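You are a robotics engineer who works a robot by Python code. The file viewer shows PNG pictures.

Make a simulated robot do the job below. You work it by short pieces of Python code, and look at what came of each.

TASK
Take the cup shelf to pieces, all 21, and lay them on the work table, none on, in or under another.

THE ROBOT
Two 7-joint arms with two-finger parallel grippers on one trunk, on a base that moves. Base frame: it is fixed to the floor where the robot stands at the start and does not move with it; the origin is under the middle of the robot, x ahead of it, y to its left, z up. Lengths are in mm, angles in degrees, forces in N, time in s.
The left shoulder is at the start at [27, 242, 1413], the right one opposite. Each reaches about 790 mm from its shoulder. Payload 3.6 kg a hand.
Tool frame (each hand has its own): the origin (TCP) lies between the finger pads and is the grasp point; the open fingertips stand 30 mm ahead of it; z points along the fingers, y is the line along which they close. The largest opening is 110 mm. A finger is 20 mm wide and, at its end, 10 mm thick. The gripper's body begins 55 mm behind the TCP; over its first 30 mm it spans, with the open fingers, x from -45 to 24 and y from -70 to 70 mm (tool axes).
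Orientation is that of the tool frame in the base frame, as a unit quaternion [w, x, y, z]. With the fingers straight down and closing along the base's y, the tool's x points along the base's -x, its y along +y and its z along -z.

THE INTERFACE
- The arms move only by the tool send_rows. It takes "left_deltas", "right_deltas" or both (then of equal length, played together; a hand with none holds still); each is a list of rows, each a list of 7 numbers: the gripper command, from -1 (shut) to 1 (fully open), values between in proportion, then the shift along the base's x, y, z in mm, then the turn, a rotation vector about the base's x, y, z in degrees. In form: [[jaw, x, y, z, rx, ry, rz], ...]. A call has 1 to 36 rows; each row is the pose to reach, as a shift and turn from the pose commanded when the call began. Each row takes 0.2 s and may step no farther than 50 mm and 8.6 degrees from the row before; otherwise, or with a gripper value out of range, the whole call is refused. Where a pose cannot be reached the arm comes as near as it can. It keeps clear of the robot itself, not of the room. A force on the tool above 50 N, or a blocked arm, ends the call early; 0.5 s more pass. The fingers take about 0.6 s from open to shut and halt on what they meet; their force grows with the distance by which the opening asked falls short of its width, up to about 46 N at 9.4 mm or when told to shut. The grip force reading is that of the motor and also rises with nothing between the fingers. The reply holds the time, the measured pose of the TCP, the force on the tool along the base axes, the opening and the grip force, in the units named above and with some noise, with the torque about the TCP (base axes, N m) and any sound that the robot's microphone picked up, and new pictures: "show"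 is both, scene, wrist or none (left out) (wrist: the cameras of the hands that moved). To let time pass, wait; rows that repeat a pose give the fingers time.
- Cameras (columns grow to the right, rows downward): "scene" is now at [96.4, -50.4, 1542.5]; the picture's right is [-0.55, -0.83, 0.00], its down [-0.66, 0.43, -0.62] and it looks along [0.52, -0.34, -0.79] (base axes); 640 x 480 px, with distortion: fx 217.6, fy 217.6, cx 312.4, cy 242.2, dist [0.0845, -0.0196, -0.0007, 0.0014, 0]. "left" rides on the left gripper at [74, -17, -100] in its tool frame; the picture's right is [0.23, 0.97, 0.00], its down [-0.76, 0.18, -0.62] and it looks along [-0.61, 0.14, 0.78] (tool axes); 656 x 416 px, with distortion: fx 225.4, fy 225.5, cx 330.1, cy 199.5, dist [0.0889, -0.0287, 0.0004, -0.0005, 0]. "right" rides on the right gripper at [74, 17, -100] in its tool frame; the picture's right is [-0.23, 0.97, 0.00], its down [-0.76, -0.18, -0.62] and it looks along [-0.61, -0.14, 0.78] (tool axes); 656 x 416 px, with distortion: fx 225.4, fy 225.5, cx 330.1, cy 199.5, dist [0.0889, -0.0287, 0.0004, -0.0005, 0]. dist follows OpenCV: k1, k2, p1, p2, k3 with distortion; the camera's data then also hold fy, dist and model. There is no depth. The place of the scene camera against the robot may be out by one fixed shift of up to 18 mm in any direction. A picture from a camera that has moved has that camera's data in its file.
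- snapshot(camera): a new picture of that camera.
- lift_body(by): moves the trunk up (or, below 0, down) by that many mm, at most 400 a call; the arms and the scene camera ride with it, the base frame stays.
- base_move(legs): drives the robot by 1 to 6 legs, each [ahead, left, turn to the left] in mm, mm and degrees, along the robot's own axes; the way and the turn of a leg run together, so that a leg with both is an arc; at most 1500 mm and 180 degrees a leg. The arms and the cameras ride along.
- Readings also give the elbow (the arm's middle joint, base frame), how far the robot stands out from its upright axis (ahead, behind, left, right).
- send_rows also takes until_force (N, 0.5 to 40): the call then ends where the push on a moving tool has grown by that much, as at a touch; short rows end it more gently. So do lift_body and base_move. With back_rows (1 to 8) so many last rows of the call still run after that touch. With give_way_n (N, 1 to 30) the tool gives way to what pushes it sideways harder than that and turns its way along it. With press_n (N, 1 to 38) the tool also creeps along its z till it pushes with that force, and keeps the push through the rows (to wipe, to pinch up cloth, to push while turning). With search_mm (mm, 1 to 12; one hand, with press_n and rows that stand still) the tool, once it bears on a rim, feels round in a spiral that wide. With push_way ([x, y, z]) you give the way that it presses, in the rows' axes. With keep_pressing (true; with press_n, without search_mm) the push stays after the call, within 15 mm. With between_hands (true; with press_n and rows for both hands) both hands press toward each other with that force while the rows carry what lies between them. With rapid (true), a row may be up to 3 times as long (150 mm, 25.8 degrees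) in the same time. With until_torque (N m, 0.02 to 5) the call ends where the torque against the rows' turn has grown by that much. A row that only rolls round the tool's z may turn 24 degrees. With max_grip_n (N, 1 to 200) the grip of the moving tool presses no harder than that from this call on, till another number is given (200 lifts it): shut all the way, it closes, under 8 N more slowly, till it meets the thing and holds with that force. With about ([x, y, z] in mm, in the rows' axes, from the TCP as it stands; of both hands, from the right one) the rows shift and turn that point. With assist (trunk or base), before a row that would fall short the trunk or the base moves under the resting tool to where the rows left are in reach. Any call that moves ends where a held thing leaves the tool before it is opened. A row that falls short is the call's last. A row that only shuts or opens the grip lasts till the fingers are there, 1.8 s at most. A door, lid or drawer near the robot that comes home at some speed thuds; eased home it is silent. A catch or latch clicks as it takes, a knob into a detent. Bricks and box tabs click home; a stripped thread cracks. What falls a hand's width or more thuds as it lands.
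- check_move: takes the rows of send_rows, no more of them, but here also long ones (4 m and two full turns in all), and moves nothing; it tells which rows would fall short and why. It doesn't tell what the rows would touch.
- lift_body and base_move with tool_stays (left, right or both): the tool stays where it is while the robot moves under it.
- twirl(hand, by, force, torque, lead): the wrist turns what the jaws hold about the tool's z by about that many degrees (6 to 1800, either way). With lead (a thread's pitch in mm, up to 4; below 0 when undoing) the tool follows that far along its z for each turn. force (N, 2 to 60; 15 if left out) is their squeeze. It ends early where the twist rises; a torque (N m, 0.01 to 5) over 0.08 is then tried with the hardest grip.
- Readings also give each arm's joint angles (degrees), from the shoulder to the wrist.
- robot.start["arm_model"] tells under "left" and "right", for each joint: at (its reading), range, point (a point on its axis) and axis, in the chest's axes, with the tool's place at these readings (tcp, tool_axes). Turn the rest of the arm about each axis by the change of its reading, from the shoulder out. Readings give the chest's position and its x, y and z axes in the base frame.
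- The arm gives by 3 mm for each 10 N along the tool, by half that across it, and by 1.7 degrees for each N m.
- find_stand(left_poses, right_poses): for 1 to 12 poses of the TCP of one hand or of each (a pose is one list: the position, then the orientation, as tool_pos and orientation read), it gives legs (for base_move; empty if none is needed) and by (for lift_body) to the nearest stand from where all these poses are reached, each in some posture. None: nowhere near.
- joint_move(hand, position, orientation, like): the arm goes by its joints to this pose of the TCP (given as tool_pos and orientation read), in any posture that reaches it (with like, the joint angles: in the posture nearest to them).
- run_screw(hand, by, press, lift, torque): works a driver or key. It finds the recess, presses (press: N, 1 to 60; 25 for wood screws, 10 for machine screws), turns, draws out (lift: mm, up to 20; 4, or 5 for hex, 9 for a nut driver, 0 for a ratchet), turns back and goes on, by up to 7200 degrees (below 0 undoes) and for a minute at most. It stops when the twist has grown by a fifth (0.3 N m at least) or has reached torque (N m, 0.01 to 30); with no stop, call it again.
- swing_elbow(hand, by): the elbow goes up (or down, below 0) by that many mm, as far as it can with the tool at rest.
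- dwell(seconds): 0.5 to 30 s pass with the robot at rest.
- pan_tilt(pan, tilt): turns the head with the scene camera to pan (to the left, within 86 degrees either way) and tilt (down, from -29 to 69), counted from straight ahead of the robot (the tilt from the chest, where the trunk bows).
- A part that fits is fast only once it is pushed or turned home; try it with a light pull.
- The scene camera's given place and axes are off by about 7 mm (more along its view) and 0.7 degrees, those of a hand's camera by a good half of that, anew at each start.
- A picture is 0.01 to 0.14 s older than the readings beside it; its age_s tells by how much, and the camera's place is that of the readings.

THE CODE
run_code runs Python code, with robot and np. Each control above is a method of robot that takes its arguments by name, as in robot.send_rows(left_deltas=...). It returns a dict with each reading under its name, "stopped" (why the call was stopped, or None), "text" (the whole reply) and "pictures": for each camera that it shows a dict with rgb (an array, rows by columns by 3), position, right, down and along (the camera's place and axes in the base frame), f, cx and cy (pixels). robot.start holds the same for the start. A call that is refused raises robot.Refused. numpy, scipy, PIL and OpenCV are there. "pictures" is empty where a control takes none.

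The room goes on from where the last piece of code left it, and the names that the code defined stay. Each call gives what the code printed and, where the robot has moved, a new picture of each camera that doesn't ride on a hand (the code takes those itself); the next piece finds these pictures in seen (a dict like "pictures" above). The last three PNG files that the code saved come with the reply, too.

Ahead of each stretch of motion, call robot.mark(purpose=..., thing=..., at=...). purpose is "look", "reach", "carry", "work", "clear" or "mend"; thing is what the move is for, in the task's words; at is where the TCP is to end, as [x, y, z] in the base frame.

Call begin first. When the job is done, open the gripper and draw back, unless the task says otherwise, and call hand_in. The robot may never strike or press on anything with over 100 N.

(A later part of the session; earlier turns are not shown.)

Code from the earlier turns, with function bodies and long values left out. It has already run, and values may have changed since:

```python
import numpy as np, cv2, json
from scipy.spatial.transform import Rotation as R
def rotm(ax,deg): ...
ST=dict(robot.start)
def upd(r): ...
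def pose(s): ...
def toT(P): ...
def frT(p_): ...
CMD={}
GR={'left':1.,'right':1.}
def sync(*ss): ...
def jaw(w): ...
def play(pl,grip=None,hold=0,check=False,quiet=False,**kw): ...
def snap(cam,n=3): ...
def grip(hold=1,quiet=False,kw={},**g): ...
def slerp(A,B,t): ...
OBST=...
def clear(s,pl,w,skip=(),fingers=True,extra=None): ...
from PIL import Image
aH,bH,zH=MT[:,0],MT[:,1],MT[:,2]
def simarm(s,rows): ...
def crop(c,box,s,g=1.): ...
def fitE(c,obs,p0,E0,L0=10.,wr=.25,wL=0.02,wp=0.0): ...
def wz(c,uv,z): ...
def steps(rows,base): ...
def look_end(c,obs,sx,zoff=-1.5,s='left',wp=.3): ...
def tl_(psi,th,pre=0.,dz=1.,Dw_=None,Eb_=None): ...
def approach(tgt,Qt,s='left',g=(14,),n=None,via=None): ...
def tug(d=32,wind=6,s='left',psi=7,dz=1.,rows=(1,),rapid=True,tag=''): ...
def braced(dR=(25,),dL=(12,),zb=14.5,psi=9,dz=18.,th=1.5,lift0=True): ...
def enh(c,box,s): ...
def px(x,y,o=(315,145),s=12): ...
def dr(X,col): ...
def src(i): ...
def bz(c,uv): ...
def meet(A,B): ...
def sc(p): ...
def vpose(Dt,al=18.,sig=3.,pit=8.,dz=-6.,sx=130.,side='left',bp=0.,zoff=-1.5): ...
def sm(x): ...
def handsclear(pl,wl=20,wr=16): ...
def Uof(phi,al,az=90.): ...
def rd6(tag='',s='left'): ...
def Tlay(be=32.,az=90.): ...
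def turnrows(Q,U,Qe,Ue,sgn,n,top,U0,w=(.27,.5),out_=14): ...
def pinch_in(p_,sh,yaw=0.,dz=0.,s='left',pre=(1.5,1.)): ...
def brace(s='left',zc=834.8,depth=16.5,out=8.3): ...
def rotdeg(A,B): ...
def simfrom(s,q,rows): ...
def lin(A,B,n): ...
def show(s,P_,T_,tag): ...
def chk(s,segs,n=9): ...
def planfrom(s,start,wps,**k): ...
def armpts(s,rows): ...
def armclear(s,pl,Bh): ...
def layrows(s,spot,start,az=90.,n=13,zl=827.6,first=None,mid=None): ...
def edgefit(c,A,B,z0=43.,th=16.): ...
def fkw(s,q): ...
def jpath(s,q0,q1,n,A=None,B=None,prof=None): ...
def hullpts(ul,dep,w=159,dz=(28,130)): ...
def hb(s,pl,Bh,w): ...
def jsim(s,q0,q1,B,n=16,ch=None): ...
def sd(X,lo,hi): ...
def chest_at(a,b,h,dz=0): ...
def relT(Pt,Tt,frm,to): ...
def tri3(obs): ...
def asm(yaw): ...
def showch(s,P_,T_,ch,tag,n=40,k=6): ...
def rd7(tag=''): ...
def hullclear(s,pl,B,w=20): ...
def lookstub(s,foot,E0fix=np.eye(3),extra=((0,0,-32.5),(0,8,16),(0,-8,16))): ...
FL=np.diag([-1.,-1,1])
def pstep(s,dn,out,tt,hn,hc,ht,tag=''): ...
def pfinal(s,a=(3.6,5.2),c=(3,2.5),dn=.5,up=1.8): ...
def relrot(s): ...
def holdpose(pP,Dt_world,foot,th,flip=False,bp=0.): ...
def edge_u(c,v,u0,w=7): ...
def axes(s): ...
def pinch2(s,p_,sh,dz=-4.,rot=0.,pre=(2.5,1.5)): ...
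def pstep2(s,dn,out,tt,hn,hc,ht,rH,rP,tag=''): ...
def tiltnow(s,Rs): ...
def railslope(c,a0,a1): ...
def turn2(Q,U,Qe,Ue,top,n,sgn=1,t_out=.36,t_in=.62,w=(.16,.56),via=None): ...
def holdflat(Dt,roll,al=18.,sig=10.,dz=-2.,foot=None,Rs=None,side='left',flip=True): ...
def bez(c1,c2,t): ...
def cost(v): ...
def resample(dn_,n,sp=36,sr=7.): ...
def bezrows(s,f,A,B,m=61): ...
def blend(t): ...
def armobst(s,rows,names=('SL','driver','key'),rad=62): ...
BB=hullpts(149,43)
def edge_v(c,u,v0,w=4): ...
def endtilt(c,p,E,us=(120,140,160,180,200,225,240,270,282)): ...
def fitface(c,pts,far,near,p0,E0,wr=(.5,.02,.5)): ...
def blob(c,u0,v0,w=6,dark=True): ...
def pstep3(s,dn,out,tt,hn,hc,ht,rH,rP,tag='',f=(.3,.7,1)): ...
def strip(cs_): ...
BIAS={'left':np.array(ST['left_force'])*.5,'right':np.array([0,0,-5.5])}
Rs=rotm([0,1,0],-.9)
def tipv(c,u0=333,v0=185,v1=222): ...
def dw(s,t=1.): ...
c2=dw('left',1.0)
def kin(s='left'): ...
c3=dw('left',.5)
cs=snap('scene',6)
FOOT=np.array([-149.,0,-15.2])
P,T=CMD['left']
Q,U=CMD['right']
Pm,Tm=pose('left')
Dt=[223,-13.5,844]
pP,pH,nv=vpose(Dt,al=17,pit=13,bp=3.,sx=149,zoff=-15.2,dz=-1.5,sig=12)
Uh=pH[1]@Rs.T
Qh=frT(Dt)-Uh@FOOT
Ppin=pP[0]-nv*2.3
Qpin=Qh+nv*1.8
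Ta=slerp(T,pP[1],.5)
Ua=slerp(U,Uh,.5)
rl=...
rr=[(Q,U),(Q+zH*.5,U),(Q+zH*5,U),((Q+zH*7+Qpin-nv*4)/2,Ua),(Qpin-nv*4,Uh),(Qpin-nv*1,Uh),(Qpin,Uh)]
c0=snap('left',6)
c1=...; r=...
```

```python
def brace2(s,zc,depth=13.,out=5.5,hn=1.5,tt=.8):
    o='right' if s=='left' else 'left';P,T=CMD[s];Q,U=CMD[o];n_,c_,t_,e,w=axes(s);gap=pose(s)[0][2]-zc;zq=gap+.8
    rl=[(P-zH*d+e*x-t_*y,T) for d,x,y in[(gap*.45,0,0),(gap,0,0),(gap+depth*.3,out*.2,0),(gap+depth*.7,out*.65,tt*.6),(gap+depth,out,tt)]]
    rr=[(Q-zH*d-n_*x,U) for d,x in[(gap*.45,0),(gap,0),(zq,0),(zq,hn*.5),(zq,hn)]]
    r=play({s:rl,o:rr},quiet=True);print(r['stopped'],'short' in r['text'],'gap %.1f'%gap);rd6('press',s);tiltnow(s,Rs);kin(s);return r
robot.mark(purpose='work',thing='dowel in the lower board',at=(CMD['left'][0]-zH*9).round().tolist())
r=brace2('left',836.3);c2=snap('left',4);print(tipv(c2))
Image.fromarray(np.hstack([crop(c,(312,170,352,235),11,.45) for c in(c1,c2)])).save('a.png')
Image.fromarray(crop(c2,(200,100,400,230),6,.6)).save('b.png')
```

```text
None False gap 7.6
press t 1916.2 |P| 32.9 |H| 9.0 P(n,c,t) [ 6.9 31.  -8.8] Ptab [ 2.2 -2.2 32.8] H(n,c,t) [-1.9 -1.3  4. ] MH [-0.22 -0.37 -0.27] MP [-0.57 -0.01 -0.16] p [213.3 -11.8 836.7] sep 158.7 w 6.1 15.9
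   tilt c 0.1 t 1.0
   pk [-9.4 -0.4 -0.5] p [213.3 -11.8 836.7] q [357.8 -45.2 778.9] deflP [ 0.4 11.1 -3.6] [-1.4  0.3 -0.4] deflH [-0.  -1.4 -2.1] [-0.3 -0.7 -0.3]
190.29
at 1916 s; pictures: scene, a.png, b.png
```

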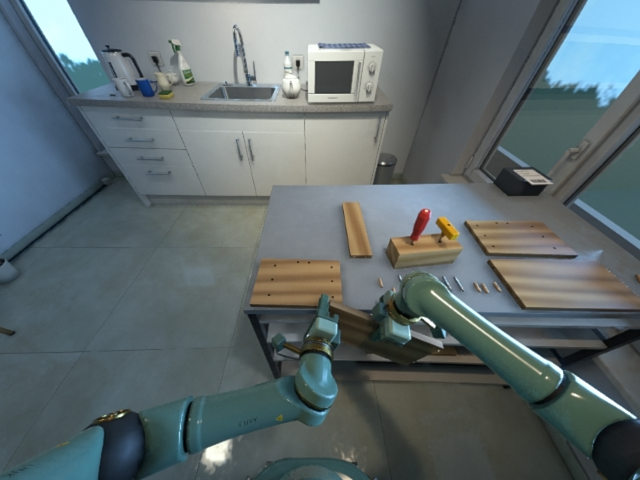

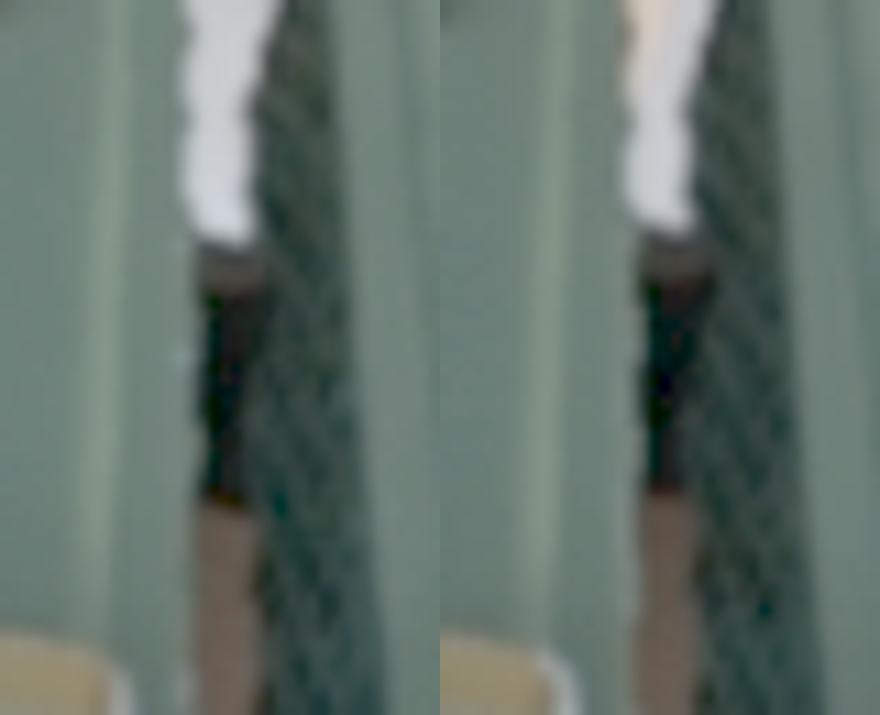

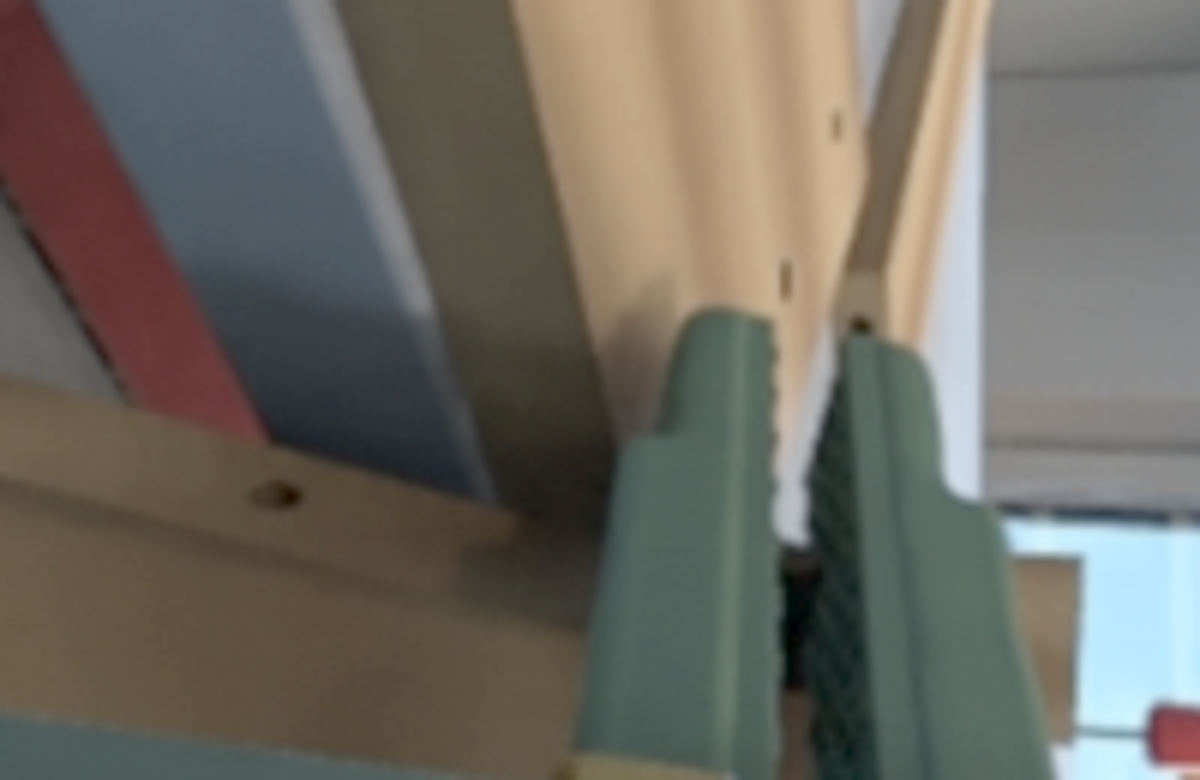

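```python
def yank(s,dn,out,tt,hn=(6,24,38),hc=(4,8,8.5),ht=2.,rH=-.5,rP=.55):
    o='right' if s=='left' else 'left';P,T=CMD[s];Q,U=CMD[o];n_,c_,t_,e,w=axes(s);fp=[.8]+[1]*(len(hn)-1)
    r=play({s:[(P+(-zH*dn+e*out-t_*tt)*u,rotm(w,rP*u)@T) for u in fp],o:[(Q-n_*a-c_*b+t_*ht*u,rotm(w,rH*u)@U) for a,b,u in zip(hn,hc,fp)]},quiet=True)
    print(r['stopped'],'short' in r['text'],[l for l in r['text'].split('\n') if 'sound' in l]);rd6('yank',s);kin(s);return r
Q,U=CMD['right'];n_,c_,t_,e_,w_=axes('left');print(clear('right',[(Q-n_*38-c_*8.5+t_*2,U)],16,extra=BB))
r=yank('left',6.0,5.0,1.2,hn=(6,24,36),hc=(4,7.5,6))
c3=snap('left',4);Image.fromarray(crop(c3,(200,100,400,230),6,.6)).save('b.png')
cs=snap('scene',5);Image.fromarray(crop(cs,(290,280,400,360),10,.7)).save('s.png')
```

```text
{'table': (2, 0), 'SLflat': (16, 0), 'shelves': (21, 0), 'dowel2': (23, 0), 'screws': (35, 0)}
stopped in row 3 (left hand): the held thing left the tool; the commanded pose is now the measured one False []
yank t 1917.6 |P| 2.4 |H| 4.8 P(n,c,t) [-0.2  2.3  0.9] Ptab [0.8 1.  2. ] H(n,c,t) [ 0.7  0.5 -0.3] MH [ 0.01  0.   -0.07] MP [-0.1   0.02  0.  ] p [208.2  -8.5 831.6] sep 197.0 w 0.3 15.9
   pk [-47.7   0.1  -1.9] p [208.2  -8.5 831.6] q [388.9 -49.2 763.4] deflP [0. 0. 0.] [0. 0. 0.] deflH [0. 0. 0.] [0. 0. 0.]
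at 1918 s; pictures: scene, b.png, s.png
```

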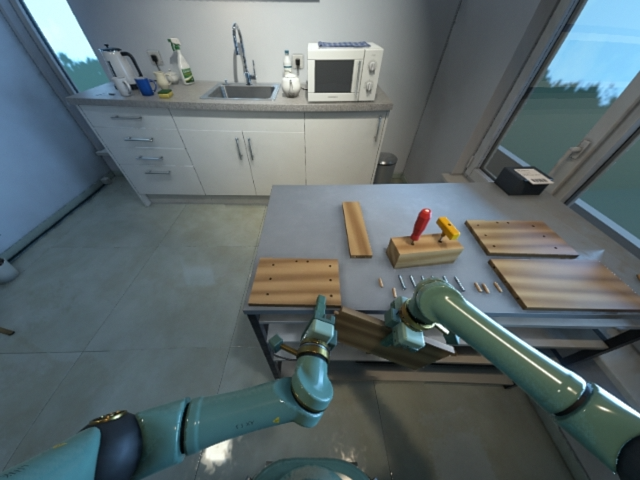

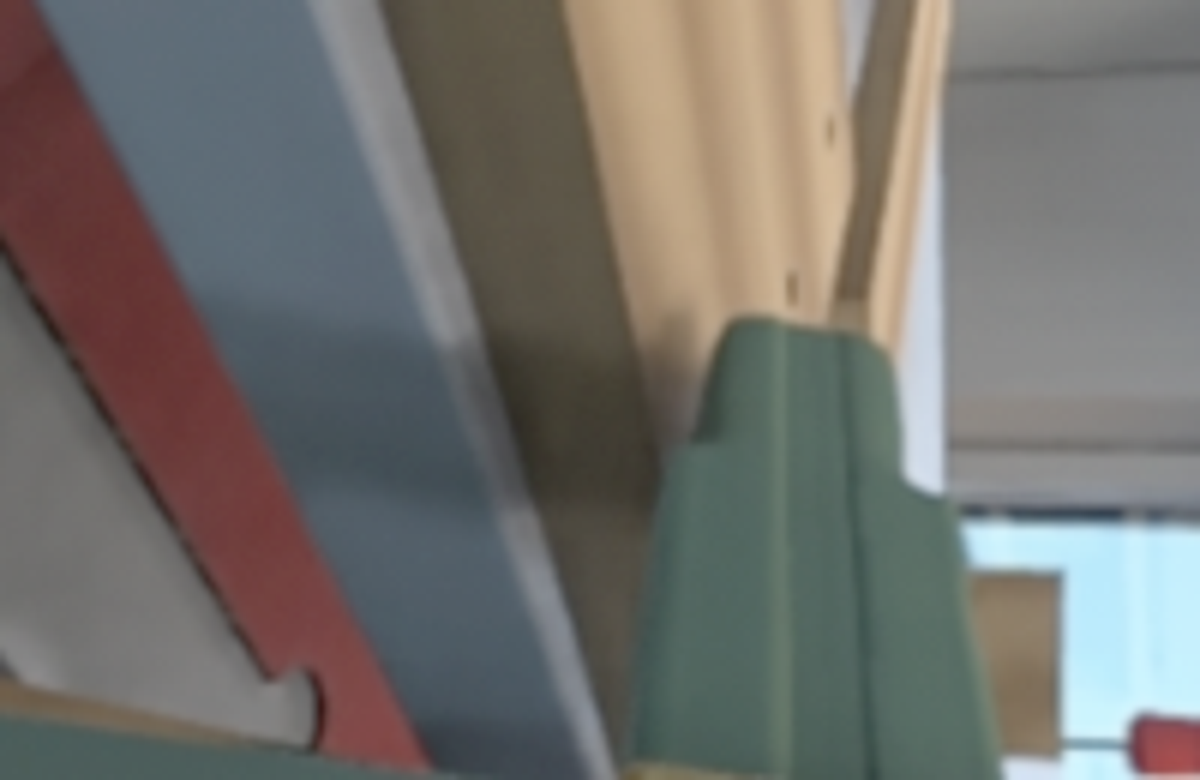

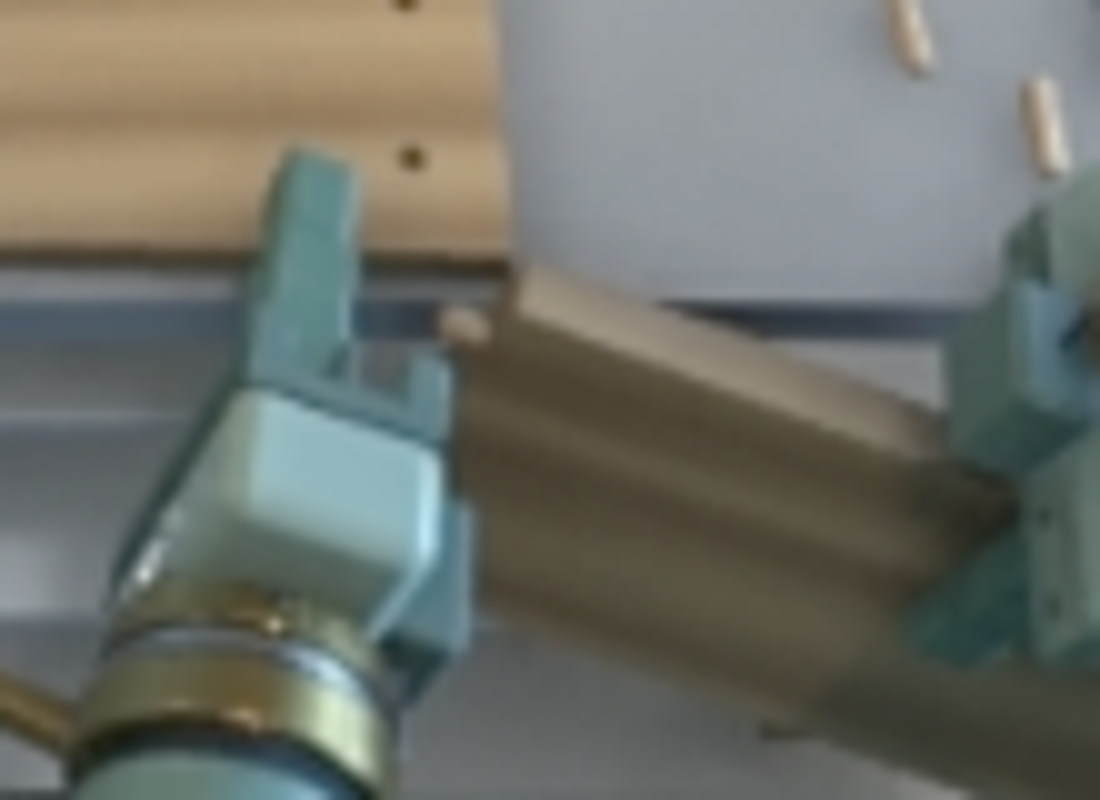

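```python
sync();GR['left']=-1;P,T=CMD['left'];Q,U=CMD['right']
Dt=[220,-13.5,845];pP,pH,nv=vpose(Dt,al=17,pit=10,bp=3.,sx=149,zoff=-15.2,dz=-3,sig=12);Pp=pP[0]+nv*17
Uh=pH[1]@Rs.T;Qh=frT(Dt)-Uh@FOOT
f=(.08,.28,.55,.8,.96,1,1)
rl=[(P+(Pp-P)*t+zH*3*np.sin(np.pi*t),slerp(T,pP[1],t)) for t in f];rr=[(Q+(Qh-Q)*t+zH*3*np.sin(np.pi*t),slerp(U,Uh,t)) for t in f]
print([(b[1].T@(a[0]+a[1]@FOOT-b[0])).round(1).tolist() for a,b in zip(rr,rl)],clear('right',rr[1:],16,extra=BB))
robot.mark(purpose='mend',thing='dowel in the lower board',at=Pp.round().tolist())
r=play({'left':rl,'right':rr},grip={'left':[jaw(0),jaw(4),jaw(12),jaw(18),jaw(20),jaw(20),jaw(20)]},quiet=True);print(r['stopped'],'short' in r['text']);rd7()
cL,pk,E0,Z7=lookstub('left',FOOT,Rs@FL,extra=((0,0,51),(0,8,20),(0,8,80)))
Image.fromarray(crop(cL,(100,110,380,260),5,.55)).save('b.png')
```

```text
[[-46.0, 0.1, -2.0], [-41.9, 0.1, -2.1], [-36.3, 0.1, -2.4], [-31.1, 0.0, -2.7], [-27.8, 0.0, -2.9], [-27.0, 0.0, -3.0], [-27.0, 0.0, -3.0]] {'table': (5, 3), 'SLflat': (8, 4), 'shelves': (14, 5), 'dowel2': (27, 0), 'screws': (36, 0)}
None False
 1919.5 R [-0.1 -0.4 -5.5] [-0.02 -0.06  0.  ] L [-0.6 -0.2  0.7] [ 0.01 -0.02 -0.01] pR [355.6 -42.5 789.2] pL [194.8  -4.8 849.3] w 20.3 15.9
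pk [-26.2   3.3  -2.7]
(0, 0, 0) [1080.  631.]
(10, 0, 0) [1103.  554.]
(0, 0, 51) [531. 494.]
(0, 8, 20) [890. 520.]
(0, 8, 80) [253. 361.]
at 1920 s; pictures: scene, a.png, b.png
```

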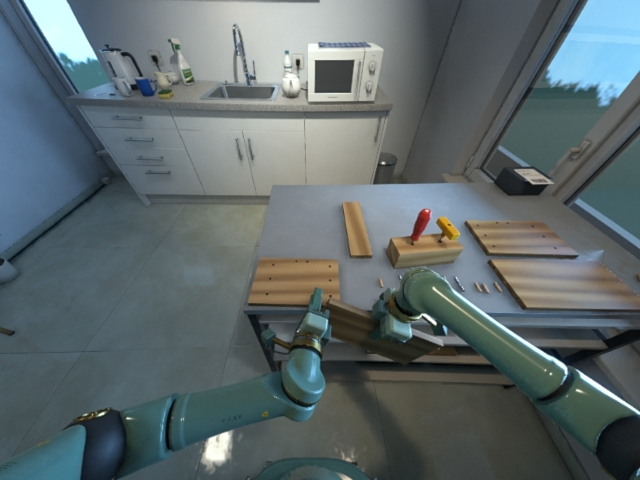

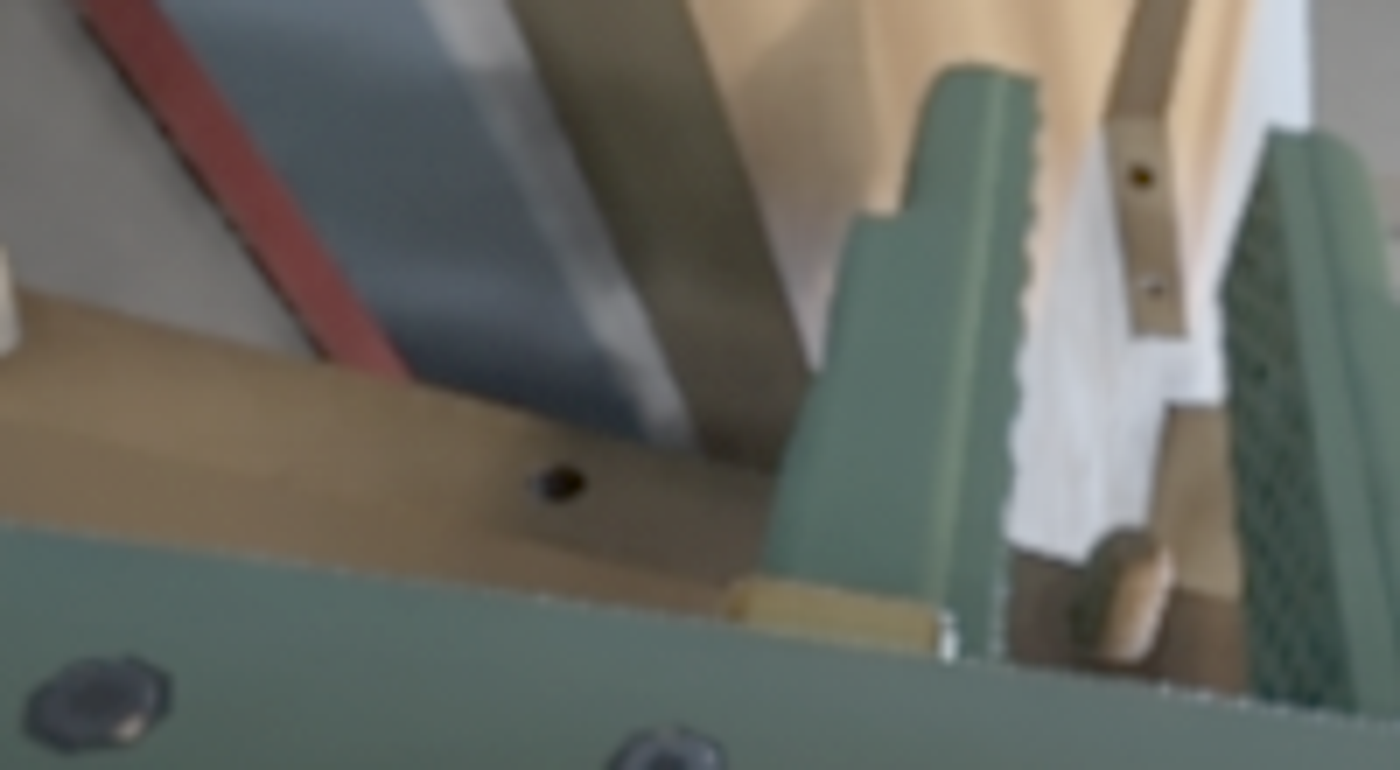

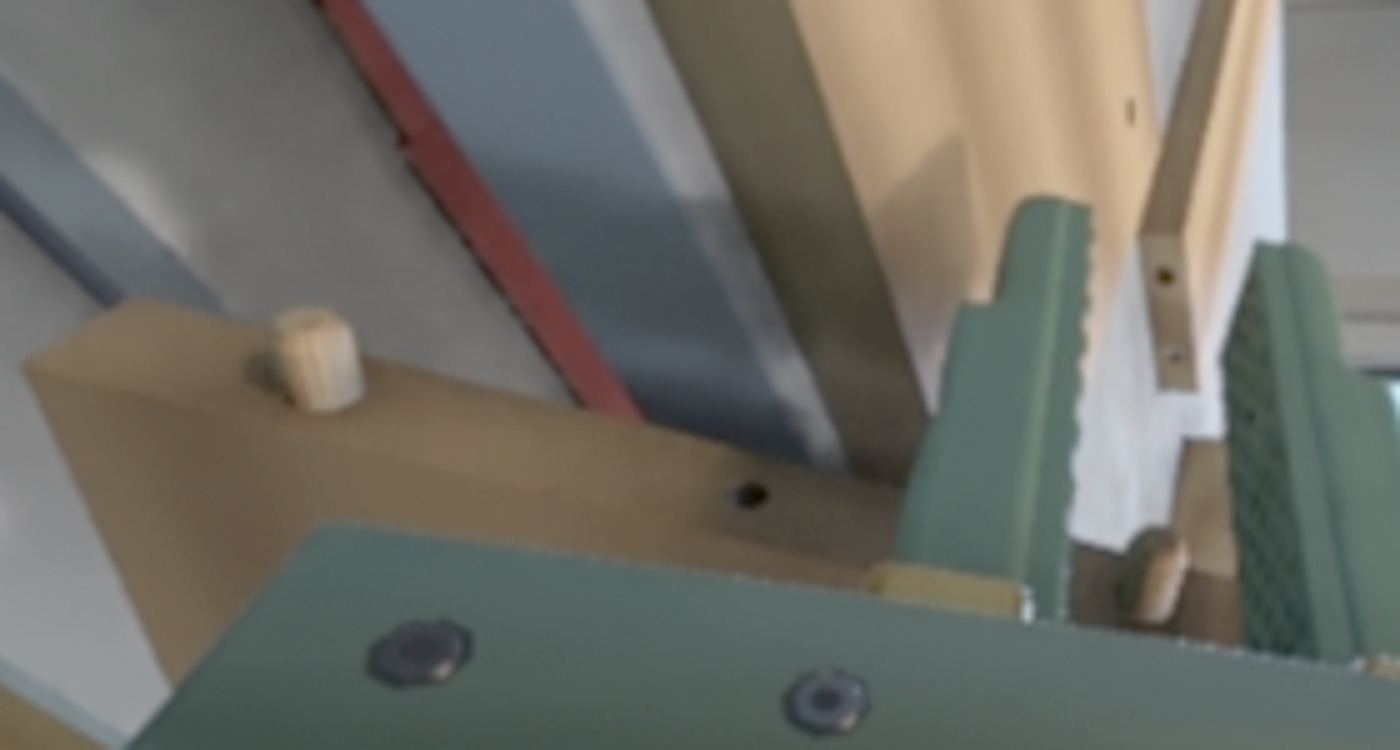

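```python
obs=[(('tip',0,0,0),Z7(1135,548)),([0,0,0],Z7(1114,631)),([0,0,51],Z7(557,484))]
p_,E_,L_=fitE(cL,obs,pk+[0,2,0],E0,L0=10.5,wL=.3,wp=.3,wr=.3)
Pm,Tm=cL['tool'];print('foot',toT(Pm+Tm@p_).round(1),'panel edge',[wz(cL,Z7(*q),817).round(1).tolist() for q in[(688,2),(812,375)]])
def jit(s,k=4):
    o='right' if s=='left' else 'left';B=np.stack(axes(s)[:3],1);X=[]
    for i in range(k):
        r=upd(robot.send_rows(**{s+'_deltas':[[GR[s],0,0,0,0,0,0]]}));X.append(np.r_[np.array(ST[s+'_force'])@B,(np.array(ST[o+'_force'])-BIAS[o])@B,np.array(ST[o+'_torque'])@B*10,ST[s+'_gripper_width']])
    X=np.array(X);print('jit',ST['clock'],'mean',X.mean(0).round(1),'sd',X.std(0).round(2),'F',X[:,3].round(1));return X
P,T=CMD['left'];Q,U=CMD['right'];n_,c_,t_,e_,w_=axes('left')
robot.mark(purpose='reach',thing='dowel in the lower board',at=(P-nv*16).round().tolist())
pe=np.array([-26.9,p_[1]-1.5,-3.])
r=pinch2('left',pe,-zH*3.5,dz=-2.5,rot=0.,pre=(2.0,1.5));tiltnow('left',Rs);kin();c0=snap('left',4);print(tipv(c0))
P,T=CMD['left'];Q,U=CMD['right']
robot.mark(purpose='work',thing='dowel in the lower board',at=(P+nv*5).round().tolist())
r=play({'left':[(P+n_*5.5*t,T) for t in(.5,1)],'right':[(Q-n_*10*t,U) for t in(.5,1)]},quiet=True);rd6('T');tiltnow('left',Rs);kin();c1=snap('left',4);print(tipv(c1))
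c2=dw('left',.6);rd6();kin();print(tipv(c2))
Image.fromarray(np.hstack([crop(c,(312,170,352,235),11,.45) for c in(c0,c1,c2)])).save('a.png')
```

```text
p [-24.6   5.9  -3.5] rot [-0.1 -0.   0.7] L 10.5 res [ 0.3  0.1 -0.6 -0.2  0.2  0.2]
foot [219.2 -12.5 848.2] panel edge [[166.6, 8.2, 817.0], [206.9, 5.9, 817.0]]
shut t 1921.7 |P| 5.3 |H| 7.9 P(n,c,t) [ 5.  -0.4  0.5] Ptab [-5.1  1.4  1. ] H(n,c,t) [-4.9  0.7 -1.1] MH [-0.    0.16  0.16] MP [-0.04 -0.1   0.02] p [212.1  -8.6 845.6] sep 158.7 w 6.1 15.9
   tilt c -0.2 t 0.2
   pk [-9.6 -1.5 -2.9] p [212.1  -8.6 845.6] q [355.6 -43.1 785.3] deflP [ 1.5 -2.5  0.4] [0.6 0.2 0.5] deflH [-1.5 -0.3 -0. ] [0.3 0.  0.3]
193.78
T t 1922.5 |P| 13.8 |H| 13.1 P(n,c,t) [-14.    0.1   0.4] Ptab [12.9 -2.5 -4.1] H(n,c,t) [13.5 -0.2  0.1] MH [ 0.   -0.12 -0.16] MP [-0.02  0.1   0.02] p [211.5 -10.9 848.2] sep 162.0 w 6.1 15.9
   tilt c 0.2 t -0.2
   pk [-12.9  -2.8  -0.7] p [211.5 -10.9 848.2] q [357.9 -44.1 785.1] deflP [-3.2 -0.5 -2.4] [ 0.8 -0.2  0.1] deflH [ 6.2  0.1 -0.7] [0.3 0.  0.4]
193.4
dwell 1923.1 P [-10.9  -0.9  -0.1] H [11.1  1.2  0.4] now [ 9.8  0.7 -0.6] w 6.1 45.4
 t 1923.1 |P| 8.9 |H| 9.3 P(n,c,t) [-9.2 -0.3 -0.6] Ptab [ 8.1 -2.5 -2.9] H(n,c,t) [ 9.8  0.7 -0.6] MH [-0.01  0.02 -0.03] MP [-0.05  0.02 -0.02] p [211.4  -9.7 847.4] sep 164.3 w 6.1 15.9
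   pk [-15.2  -1.   -2.3] p [211.4  -9.7 847.4] q [360.2 -44.8 785.6] deflP [-3.1 -1.1 -1.1] [ 0.8 -0.3  0.1] deflH [ 4.   1.2 -1.1] [0.3 0.  0.4]
198.57
at 1923 s; pictures: scene, a.png
```

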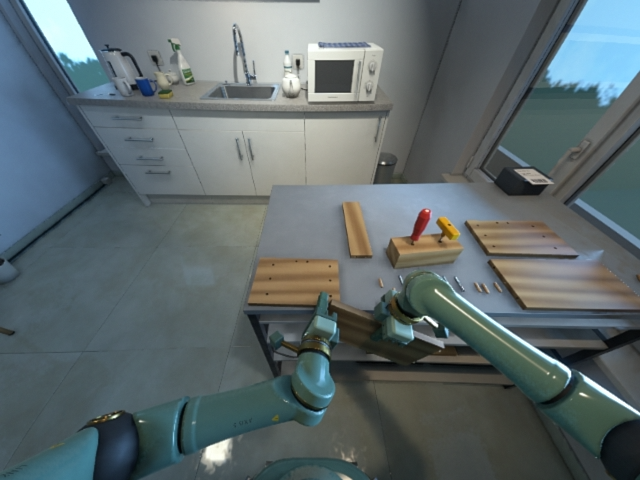

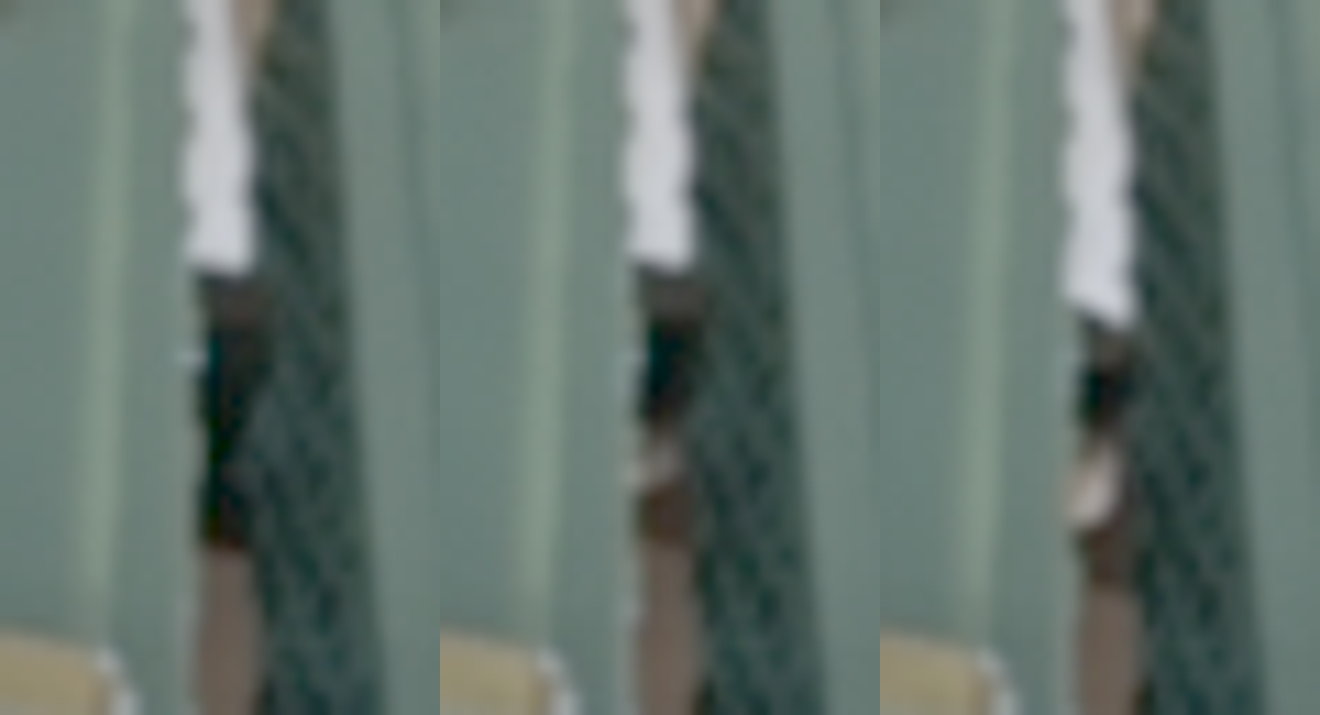

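```python
def tiltmove(s,dth,dh,dp,f=(.5,1),dc=0.):
    """turn the holder about the dowel's foot by dth (tip up +), holder along n by dh, puller along n by dp"""
    o='right' if s=='left' else 'left';P,T=CMD[s];Q,U=CMD[o];n_,c_,t_,e,w=axes(s);D=Q+U@FOOT
    r=play({s:[(P+n_*dp*t,T) for t in f],o:[(D+rotm(w,dth*t)@(Q-D)+n_*dh*t-c_*dc*t,rotm(w,dth*t)@U) for t in f]},quiet=True)
    if r['stopped']: print(r['stopped'])
    rd6('T',s);tiltnow(s,Rs);kin(s);c=snap(s,4);print('   tip',tipv(c));return c
robot.mark(purpose='mend',thing='dowel in the lower board',at=(CMD['left'][0]-nv*4).round().tolist())
c3=tiltmove('left',-3.,9,-5)
c4=dw('left',.6);kin();print(tipv(c4))
Image.fromarray(np.hstack([crop(c,(312,170,352,235),11,.45) for c in(c2,c3,c4)])).save('a.png')
cr=snap('right',6);Image.fromarray(crop(cr,(160,0,480,260),4,.7)).save('r.png')
```

```text
T t 1923.9 |P| 5.5 |H| 7.1 P(n,c,t) [ 5.  -1.5 -0.2] Ptab [-5.4  0.6  0.1] H(n,c,t) [-4.8  2.6  0.8] MH [-0.06 -0.    0.29] MP [-0.01  0.01  0.  ] p [210.1  -9.1 845.8] sep 164.4 w 6.1 15.9
   tilt c -2.8 t 0.6
   pk [-14.7   0.1  -0.8] p [210.1  -9.1 845.8] q [361.8 -42.7 792. ] deflP [ 2.8 -3.  -0.5] [0.8 0.2 0.3] deflH [-3.8  0.2  0.2] [-0.3 -0.4  0.5]
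   tip 198.1
dwell 1924.5 P [ 4.5 -1.7 -0.9] H [-4.4  1.8  0.9] now [-4.9  1.2  0.7] w 6.1 46.0
   pk [-13.5  -1.   -2.1] p [210.9  -8.5 846.5] q [361.1 -43.3 792.3] deflP [ 2.3 -2.   0.1] [0.7 0.1 0.2] deflH [-3.1  0.1 -0.5] [-0.3 -0.4  0.5]
195.36
at 1924 s; pictures: scene, a.png, r.png
```

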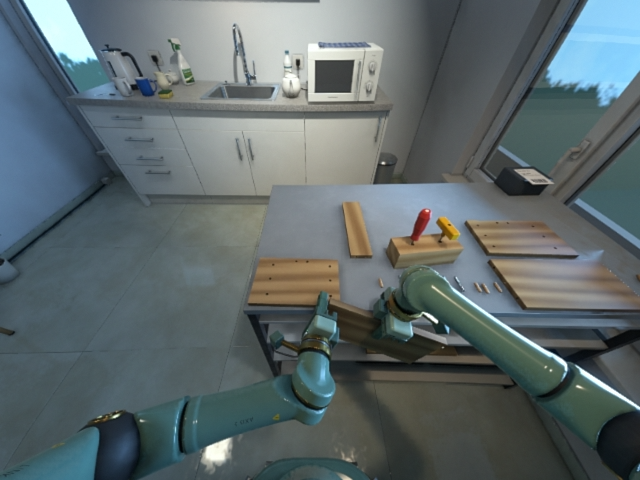

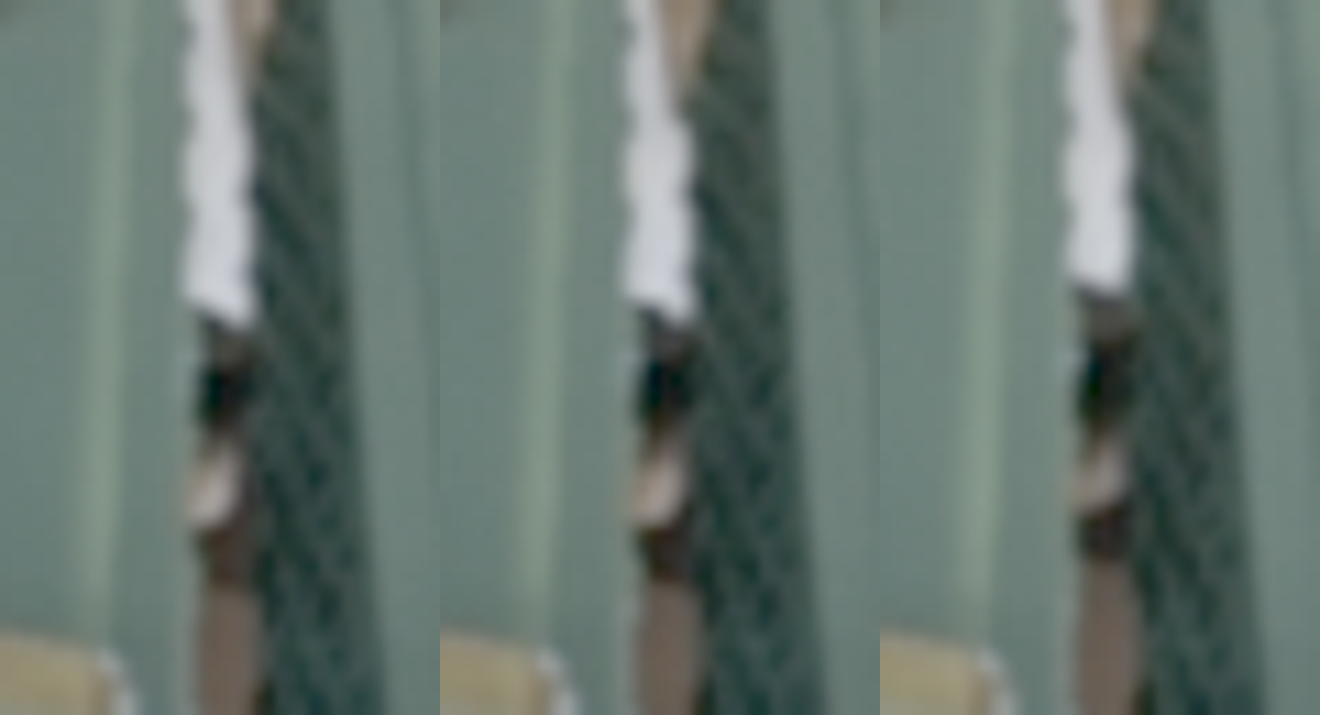

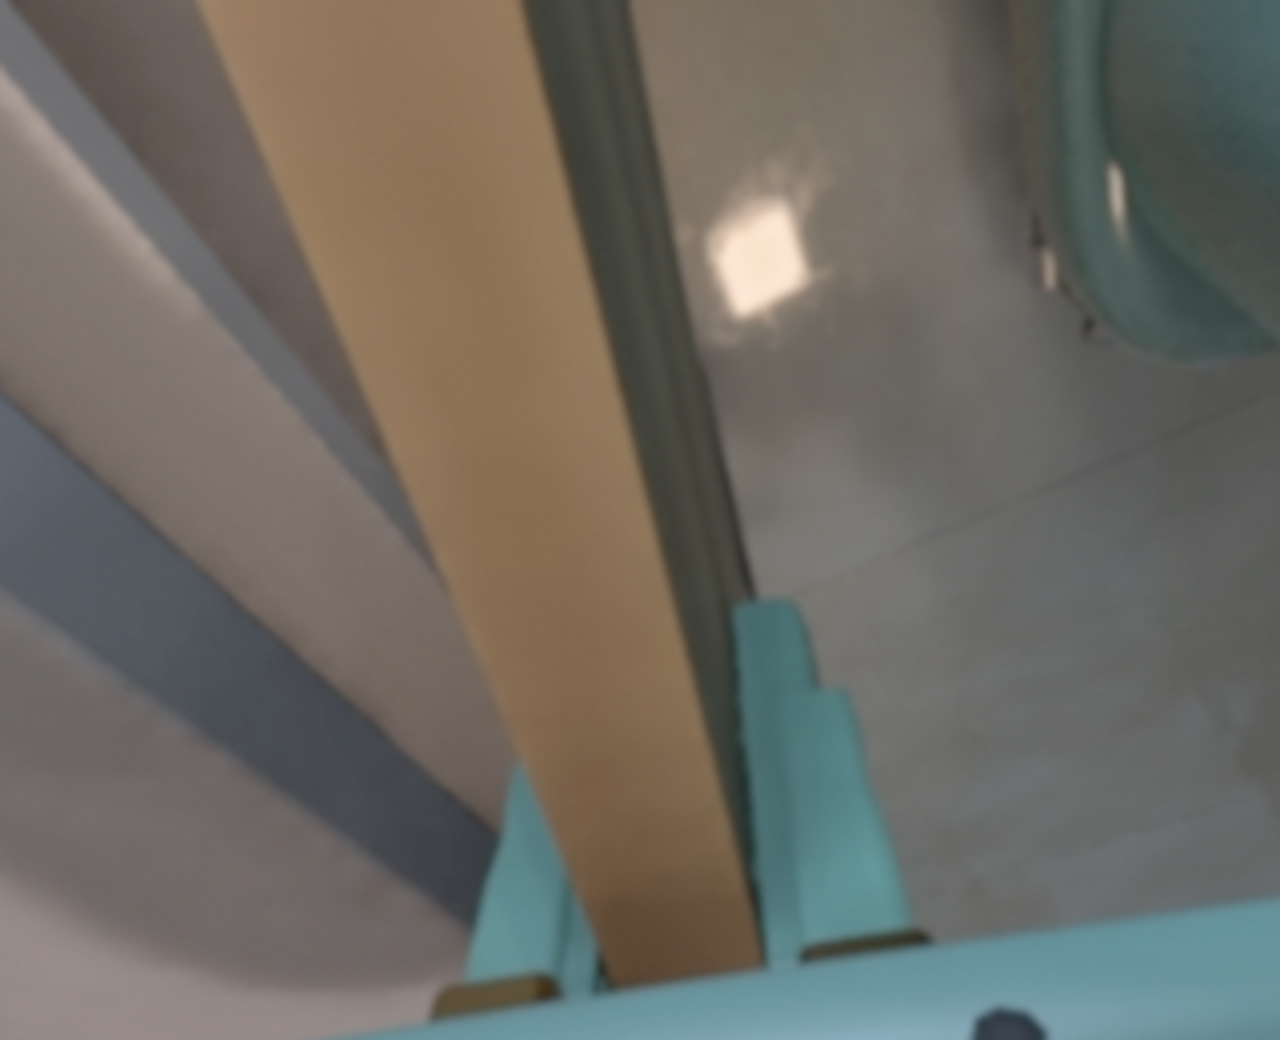

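```python
import re
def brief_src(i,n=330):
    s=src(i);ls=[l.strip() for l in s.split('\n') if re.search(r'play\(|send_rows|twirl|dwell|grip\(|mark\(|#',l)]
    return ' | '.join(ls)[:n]
first=[i for i in range(150,346) if "thing='dowel" in src(i)][0];print(first)
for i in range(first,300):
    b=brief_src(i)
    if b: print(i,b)
```

```text
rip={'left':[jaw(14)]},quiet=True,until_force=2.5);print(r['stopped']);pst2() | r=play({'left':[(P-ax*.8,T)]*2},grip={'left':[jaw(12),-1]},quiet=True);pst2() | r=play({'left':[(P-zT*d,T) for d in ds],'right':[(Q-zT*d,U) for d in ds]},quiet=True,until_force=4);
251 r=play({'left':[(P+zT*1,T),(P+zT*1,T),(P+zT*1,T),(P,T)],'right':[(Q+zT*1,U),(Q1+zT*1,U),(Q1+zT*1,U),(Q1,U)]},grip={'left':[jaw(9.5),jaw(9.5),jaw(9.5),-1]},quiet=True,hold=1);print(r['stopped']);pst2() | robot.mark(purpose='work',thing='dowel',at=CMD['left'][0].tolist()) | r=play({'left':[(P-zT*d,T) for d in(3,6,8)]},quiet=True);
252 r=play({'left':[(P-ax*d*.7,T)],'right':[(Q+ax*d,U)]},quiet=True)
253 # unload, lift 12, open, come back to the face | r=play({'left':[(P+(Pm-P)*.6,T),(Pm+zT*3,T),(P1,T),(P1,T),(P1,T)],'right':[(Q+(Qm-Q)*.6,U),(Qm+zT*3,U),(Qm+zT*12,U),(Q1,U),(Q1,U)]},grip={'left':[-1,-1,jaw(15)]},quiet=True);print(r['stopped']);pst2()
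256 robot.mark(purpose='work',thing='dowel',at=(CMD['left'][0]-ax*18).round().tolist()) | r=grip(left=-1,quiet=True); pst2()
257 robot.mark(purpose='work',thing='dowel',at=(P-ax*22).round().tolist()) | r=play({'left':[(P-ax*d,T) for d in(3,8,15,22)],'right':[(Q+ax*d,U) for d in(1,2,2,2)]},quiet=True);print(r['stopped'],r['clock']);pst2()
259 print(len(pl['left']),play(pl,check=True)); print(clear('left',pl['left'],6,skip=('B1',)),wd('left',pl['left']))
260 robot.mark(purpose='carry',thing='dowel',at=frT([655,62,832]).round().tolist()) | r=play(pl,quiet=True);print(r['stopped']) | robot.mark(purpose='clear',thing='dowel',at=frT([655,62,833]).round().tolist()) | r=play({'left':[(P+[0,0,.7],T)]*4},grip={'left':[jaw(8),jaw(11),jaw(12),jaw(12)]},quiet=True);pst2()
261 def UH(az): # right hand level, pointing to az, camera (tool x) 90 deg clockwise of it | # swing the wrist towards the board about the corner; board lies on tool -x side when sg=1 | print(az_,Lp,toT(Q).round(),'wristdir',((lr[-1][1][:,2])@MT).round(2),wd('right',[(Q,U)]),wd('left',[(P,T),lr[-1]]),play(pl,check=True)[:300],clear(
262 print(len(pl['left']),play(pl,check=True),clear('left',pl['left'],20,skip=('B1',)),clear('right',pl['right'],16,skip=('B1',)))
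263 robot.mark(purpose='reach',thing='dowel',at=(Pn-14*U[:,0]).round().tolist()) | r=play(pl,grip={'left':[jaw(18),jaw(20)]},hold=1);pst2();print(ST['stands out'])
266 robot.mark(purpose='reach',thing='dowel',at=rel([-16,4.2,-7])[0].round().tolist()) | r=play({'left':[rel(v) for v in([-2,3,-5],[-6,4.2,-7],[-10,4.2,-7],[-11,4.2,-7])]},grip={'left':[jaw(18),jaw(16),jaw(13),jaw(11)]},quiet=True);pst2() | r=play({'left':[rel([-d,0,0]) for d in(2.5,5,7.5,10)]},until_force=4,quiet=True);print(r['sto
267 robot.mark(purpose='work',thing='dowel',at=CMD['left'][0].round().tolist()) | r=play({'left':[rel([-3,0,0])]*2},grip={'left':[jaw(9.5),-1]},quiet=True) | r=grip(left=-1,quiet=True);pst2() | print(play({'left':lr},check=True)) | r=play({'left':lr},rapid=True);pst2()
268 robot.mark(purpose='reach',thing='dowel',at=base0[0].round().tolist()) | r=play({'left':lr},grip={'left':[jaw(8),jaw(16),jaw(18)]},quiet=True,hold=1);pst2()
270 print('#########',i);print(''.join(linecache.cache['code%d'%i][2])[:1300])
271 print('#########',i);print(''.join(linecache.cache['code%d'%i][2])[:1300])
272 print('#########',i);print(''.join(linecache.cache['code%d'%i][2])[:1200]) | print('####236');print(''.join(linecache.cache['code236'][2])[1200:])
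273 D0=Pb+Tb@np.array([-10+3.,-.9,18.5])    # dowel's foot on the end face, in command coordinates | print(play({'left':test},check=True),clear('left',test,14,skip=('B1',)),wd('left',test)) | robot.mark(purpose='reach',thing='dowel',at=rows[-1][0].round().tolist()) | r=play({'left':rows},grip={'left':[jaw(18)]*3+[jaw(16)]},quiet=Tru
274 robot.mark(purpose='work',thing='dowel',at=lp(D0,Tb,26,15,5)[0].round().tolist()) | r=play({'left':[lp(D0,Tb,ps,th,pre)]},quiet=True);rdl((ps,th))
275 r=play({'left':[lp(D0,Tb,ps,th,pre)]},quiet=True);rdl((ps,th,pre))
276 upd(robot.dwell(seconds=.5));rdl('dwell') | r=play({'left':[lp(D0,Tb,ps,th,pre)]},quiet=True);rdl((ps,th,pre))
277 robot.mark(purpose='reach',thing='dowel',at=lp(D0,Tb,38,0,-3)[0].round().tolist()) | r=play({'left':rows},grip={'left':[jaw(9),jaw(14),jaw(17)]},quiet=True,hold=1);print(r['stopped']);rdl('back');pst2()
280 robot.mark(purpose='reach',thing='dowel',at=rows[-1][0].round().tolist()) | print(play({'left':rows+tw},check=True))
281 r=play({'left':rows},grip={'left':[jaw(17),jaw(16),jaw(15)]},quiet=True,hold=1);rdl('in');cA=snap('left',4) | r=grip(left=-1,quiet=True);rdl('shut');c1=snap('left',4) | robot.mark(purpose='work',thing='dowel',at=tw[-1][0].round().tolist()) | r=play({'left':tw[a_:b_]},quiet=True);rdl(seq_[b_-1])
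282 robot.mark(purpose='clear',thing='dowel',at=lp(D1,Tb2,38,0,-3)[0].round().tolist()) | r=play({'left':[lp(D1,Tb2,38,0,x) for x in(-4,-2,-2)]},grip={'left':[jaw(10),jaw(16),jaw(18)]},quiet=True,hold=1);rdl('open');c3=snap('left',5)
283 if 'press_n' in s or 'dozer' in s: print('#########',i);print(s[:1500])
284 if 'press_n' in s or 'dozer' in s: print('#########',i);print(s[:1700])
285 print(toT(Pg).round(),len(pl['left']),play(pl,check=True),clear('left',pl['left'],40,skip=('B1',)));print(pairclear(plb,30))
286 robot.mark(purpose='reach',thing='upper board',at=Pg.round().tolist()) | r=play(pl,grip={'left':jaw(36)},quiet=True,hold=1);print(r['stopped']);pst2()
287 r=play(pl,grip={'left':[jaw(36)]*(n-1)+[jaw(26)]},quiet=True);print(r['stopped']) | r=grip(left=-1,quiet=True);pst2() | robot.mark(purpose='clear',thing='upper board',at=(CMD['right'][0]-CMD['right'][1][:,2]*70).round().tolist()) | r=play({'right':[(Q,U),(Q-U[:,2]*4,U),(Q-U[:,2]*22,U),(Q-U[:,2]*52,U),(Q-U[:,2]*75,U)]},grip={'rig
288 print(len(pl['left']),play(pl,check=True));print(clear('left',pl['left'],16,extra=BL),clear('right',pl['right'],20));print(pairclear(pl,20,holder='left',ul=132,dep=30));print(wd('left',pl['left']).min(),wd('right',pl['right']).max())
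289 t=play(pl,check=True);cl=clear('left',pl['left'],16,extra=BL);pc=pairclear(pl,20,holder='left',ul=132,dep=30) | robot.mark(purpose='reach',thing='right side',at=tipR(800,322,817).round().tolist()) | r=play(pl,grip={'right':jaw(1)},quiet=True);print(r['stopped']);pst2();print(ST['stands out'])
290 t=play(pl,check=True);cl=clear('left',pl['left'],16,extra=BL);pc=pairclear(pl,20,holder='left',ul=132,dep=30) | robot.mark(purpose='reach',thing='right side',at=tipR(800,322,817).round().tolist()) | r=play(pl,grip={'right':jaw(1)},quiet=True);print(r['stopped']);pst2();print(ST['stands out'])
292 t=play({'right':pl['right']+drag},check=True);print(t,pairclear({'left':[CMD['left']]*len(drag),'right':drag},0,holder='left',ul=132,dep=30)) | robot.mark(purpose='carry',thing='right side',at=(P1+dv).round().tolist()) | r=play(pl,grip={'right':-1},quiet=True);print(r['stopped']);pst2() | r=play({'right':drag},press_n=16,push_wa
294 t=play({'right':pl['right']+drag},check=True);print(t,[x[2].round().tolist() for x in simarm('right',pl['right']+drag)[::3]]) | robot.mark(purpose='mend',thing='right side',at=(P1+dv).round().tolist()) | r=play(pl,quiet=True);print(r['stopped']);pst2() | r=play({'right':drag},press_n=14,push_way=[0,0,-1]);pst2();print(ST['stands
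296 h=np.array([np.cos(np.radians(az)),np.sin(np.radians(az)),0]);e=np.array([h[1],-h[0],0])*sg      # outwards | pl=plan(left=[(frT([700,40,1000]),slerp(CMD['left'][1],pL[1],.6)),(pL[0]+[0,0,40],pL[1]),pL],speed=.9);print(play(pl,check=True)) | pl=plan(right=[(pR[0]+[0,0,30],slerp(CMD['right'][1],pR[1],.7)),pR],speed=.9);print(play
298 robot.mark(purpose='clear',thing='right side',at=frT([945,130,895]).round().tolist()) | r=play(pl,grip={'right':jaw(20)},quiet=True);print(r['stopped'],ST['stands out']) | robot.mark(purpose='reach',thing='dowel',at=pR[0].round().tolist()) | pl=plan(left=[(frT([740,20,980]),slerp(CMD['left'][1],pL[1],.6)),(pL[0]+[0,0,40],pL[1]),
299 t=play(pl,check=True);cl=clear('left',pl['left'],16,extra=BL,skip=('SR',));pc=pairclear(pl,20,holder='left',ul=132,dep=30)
at 1924 s; pictures: none, as the robot has not moved
```

```python
P,T=CMD['left'];Q,U=CMD['right'];n_,c_,t_,e_,w_=axes('left');Pm,Tm=pose('left');Qm,Um=pose('right')
Rs=rotm([0,1,0],-1.4);BBs=BB@Rs.T
OBST['SLflat']=([18,6,801],[268,166,817]);OBST['dowel2']=([385,38,801],[428,103,809])
US=Uof(90,0,90);QS=frT([436,15,921.5])
Ph=Pm+n_*16+zH*2
pL=[(Pm,T),(Pm,T),(Pm+n_*5,T),(Pm+n_*12+zH*1.5,T),(Ph,T)]
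pr=[(Qm,U),(Qm,U)]+planfrom('right',(Qm,U),[(Qm-n_*22-bH*5+zH*6,U),(frT([432,-45,870]),slerp(U,US,.45)),(frT([436,-25,948]),slerp(U,US,.97)),(frT([436,13,945]),US),(QS,US)],n=17)
pL+=[pL[-1]]*(len(pr)-len(pL));pl={'left':pL,'right':pr};t=play(pl,check=True)
print(t,steps(pr,(Q,U)),[min([v[0] for v in clear('right',[x],16,extra=BBs).values()]+[40]) for x in pr],hullclear('left',pl,BBs,20),simarm('right',pr)[-1][0].round())
```

```text
every row is in reach (19, np.float64(2.1)) [7, 7, 8, 11, 16, 17, 18, 20, 21, 21, 20, 20, 25, 27, 24, 22, 12, 4, 1] [3, 3, 9, 18, 31, 36, 39, 42, 47, 50, 52, 53, 55, 57, 60, 59, 60, 63, 63] [  54.   42.  -50.  102.  107. -129.    2.]
at 1924 s; pictures: scene
```

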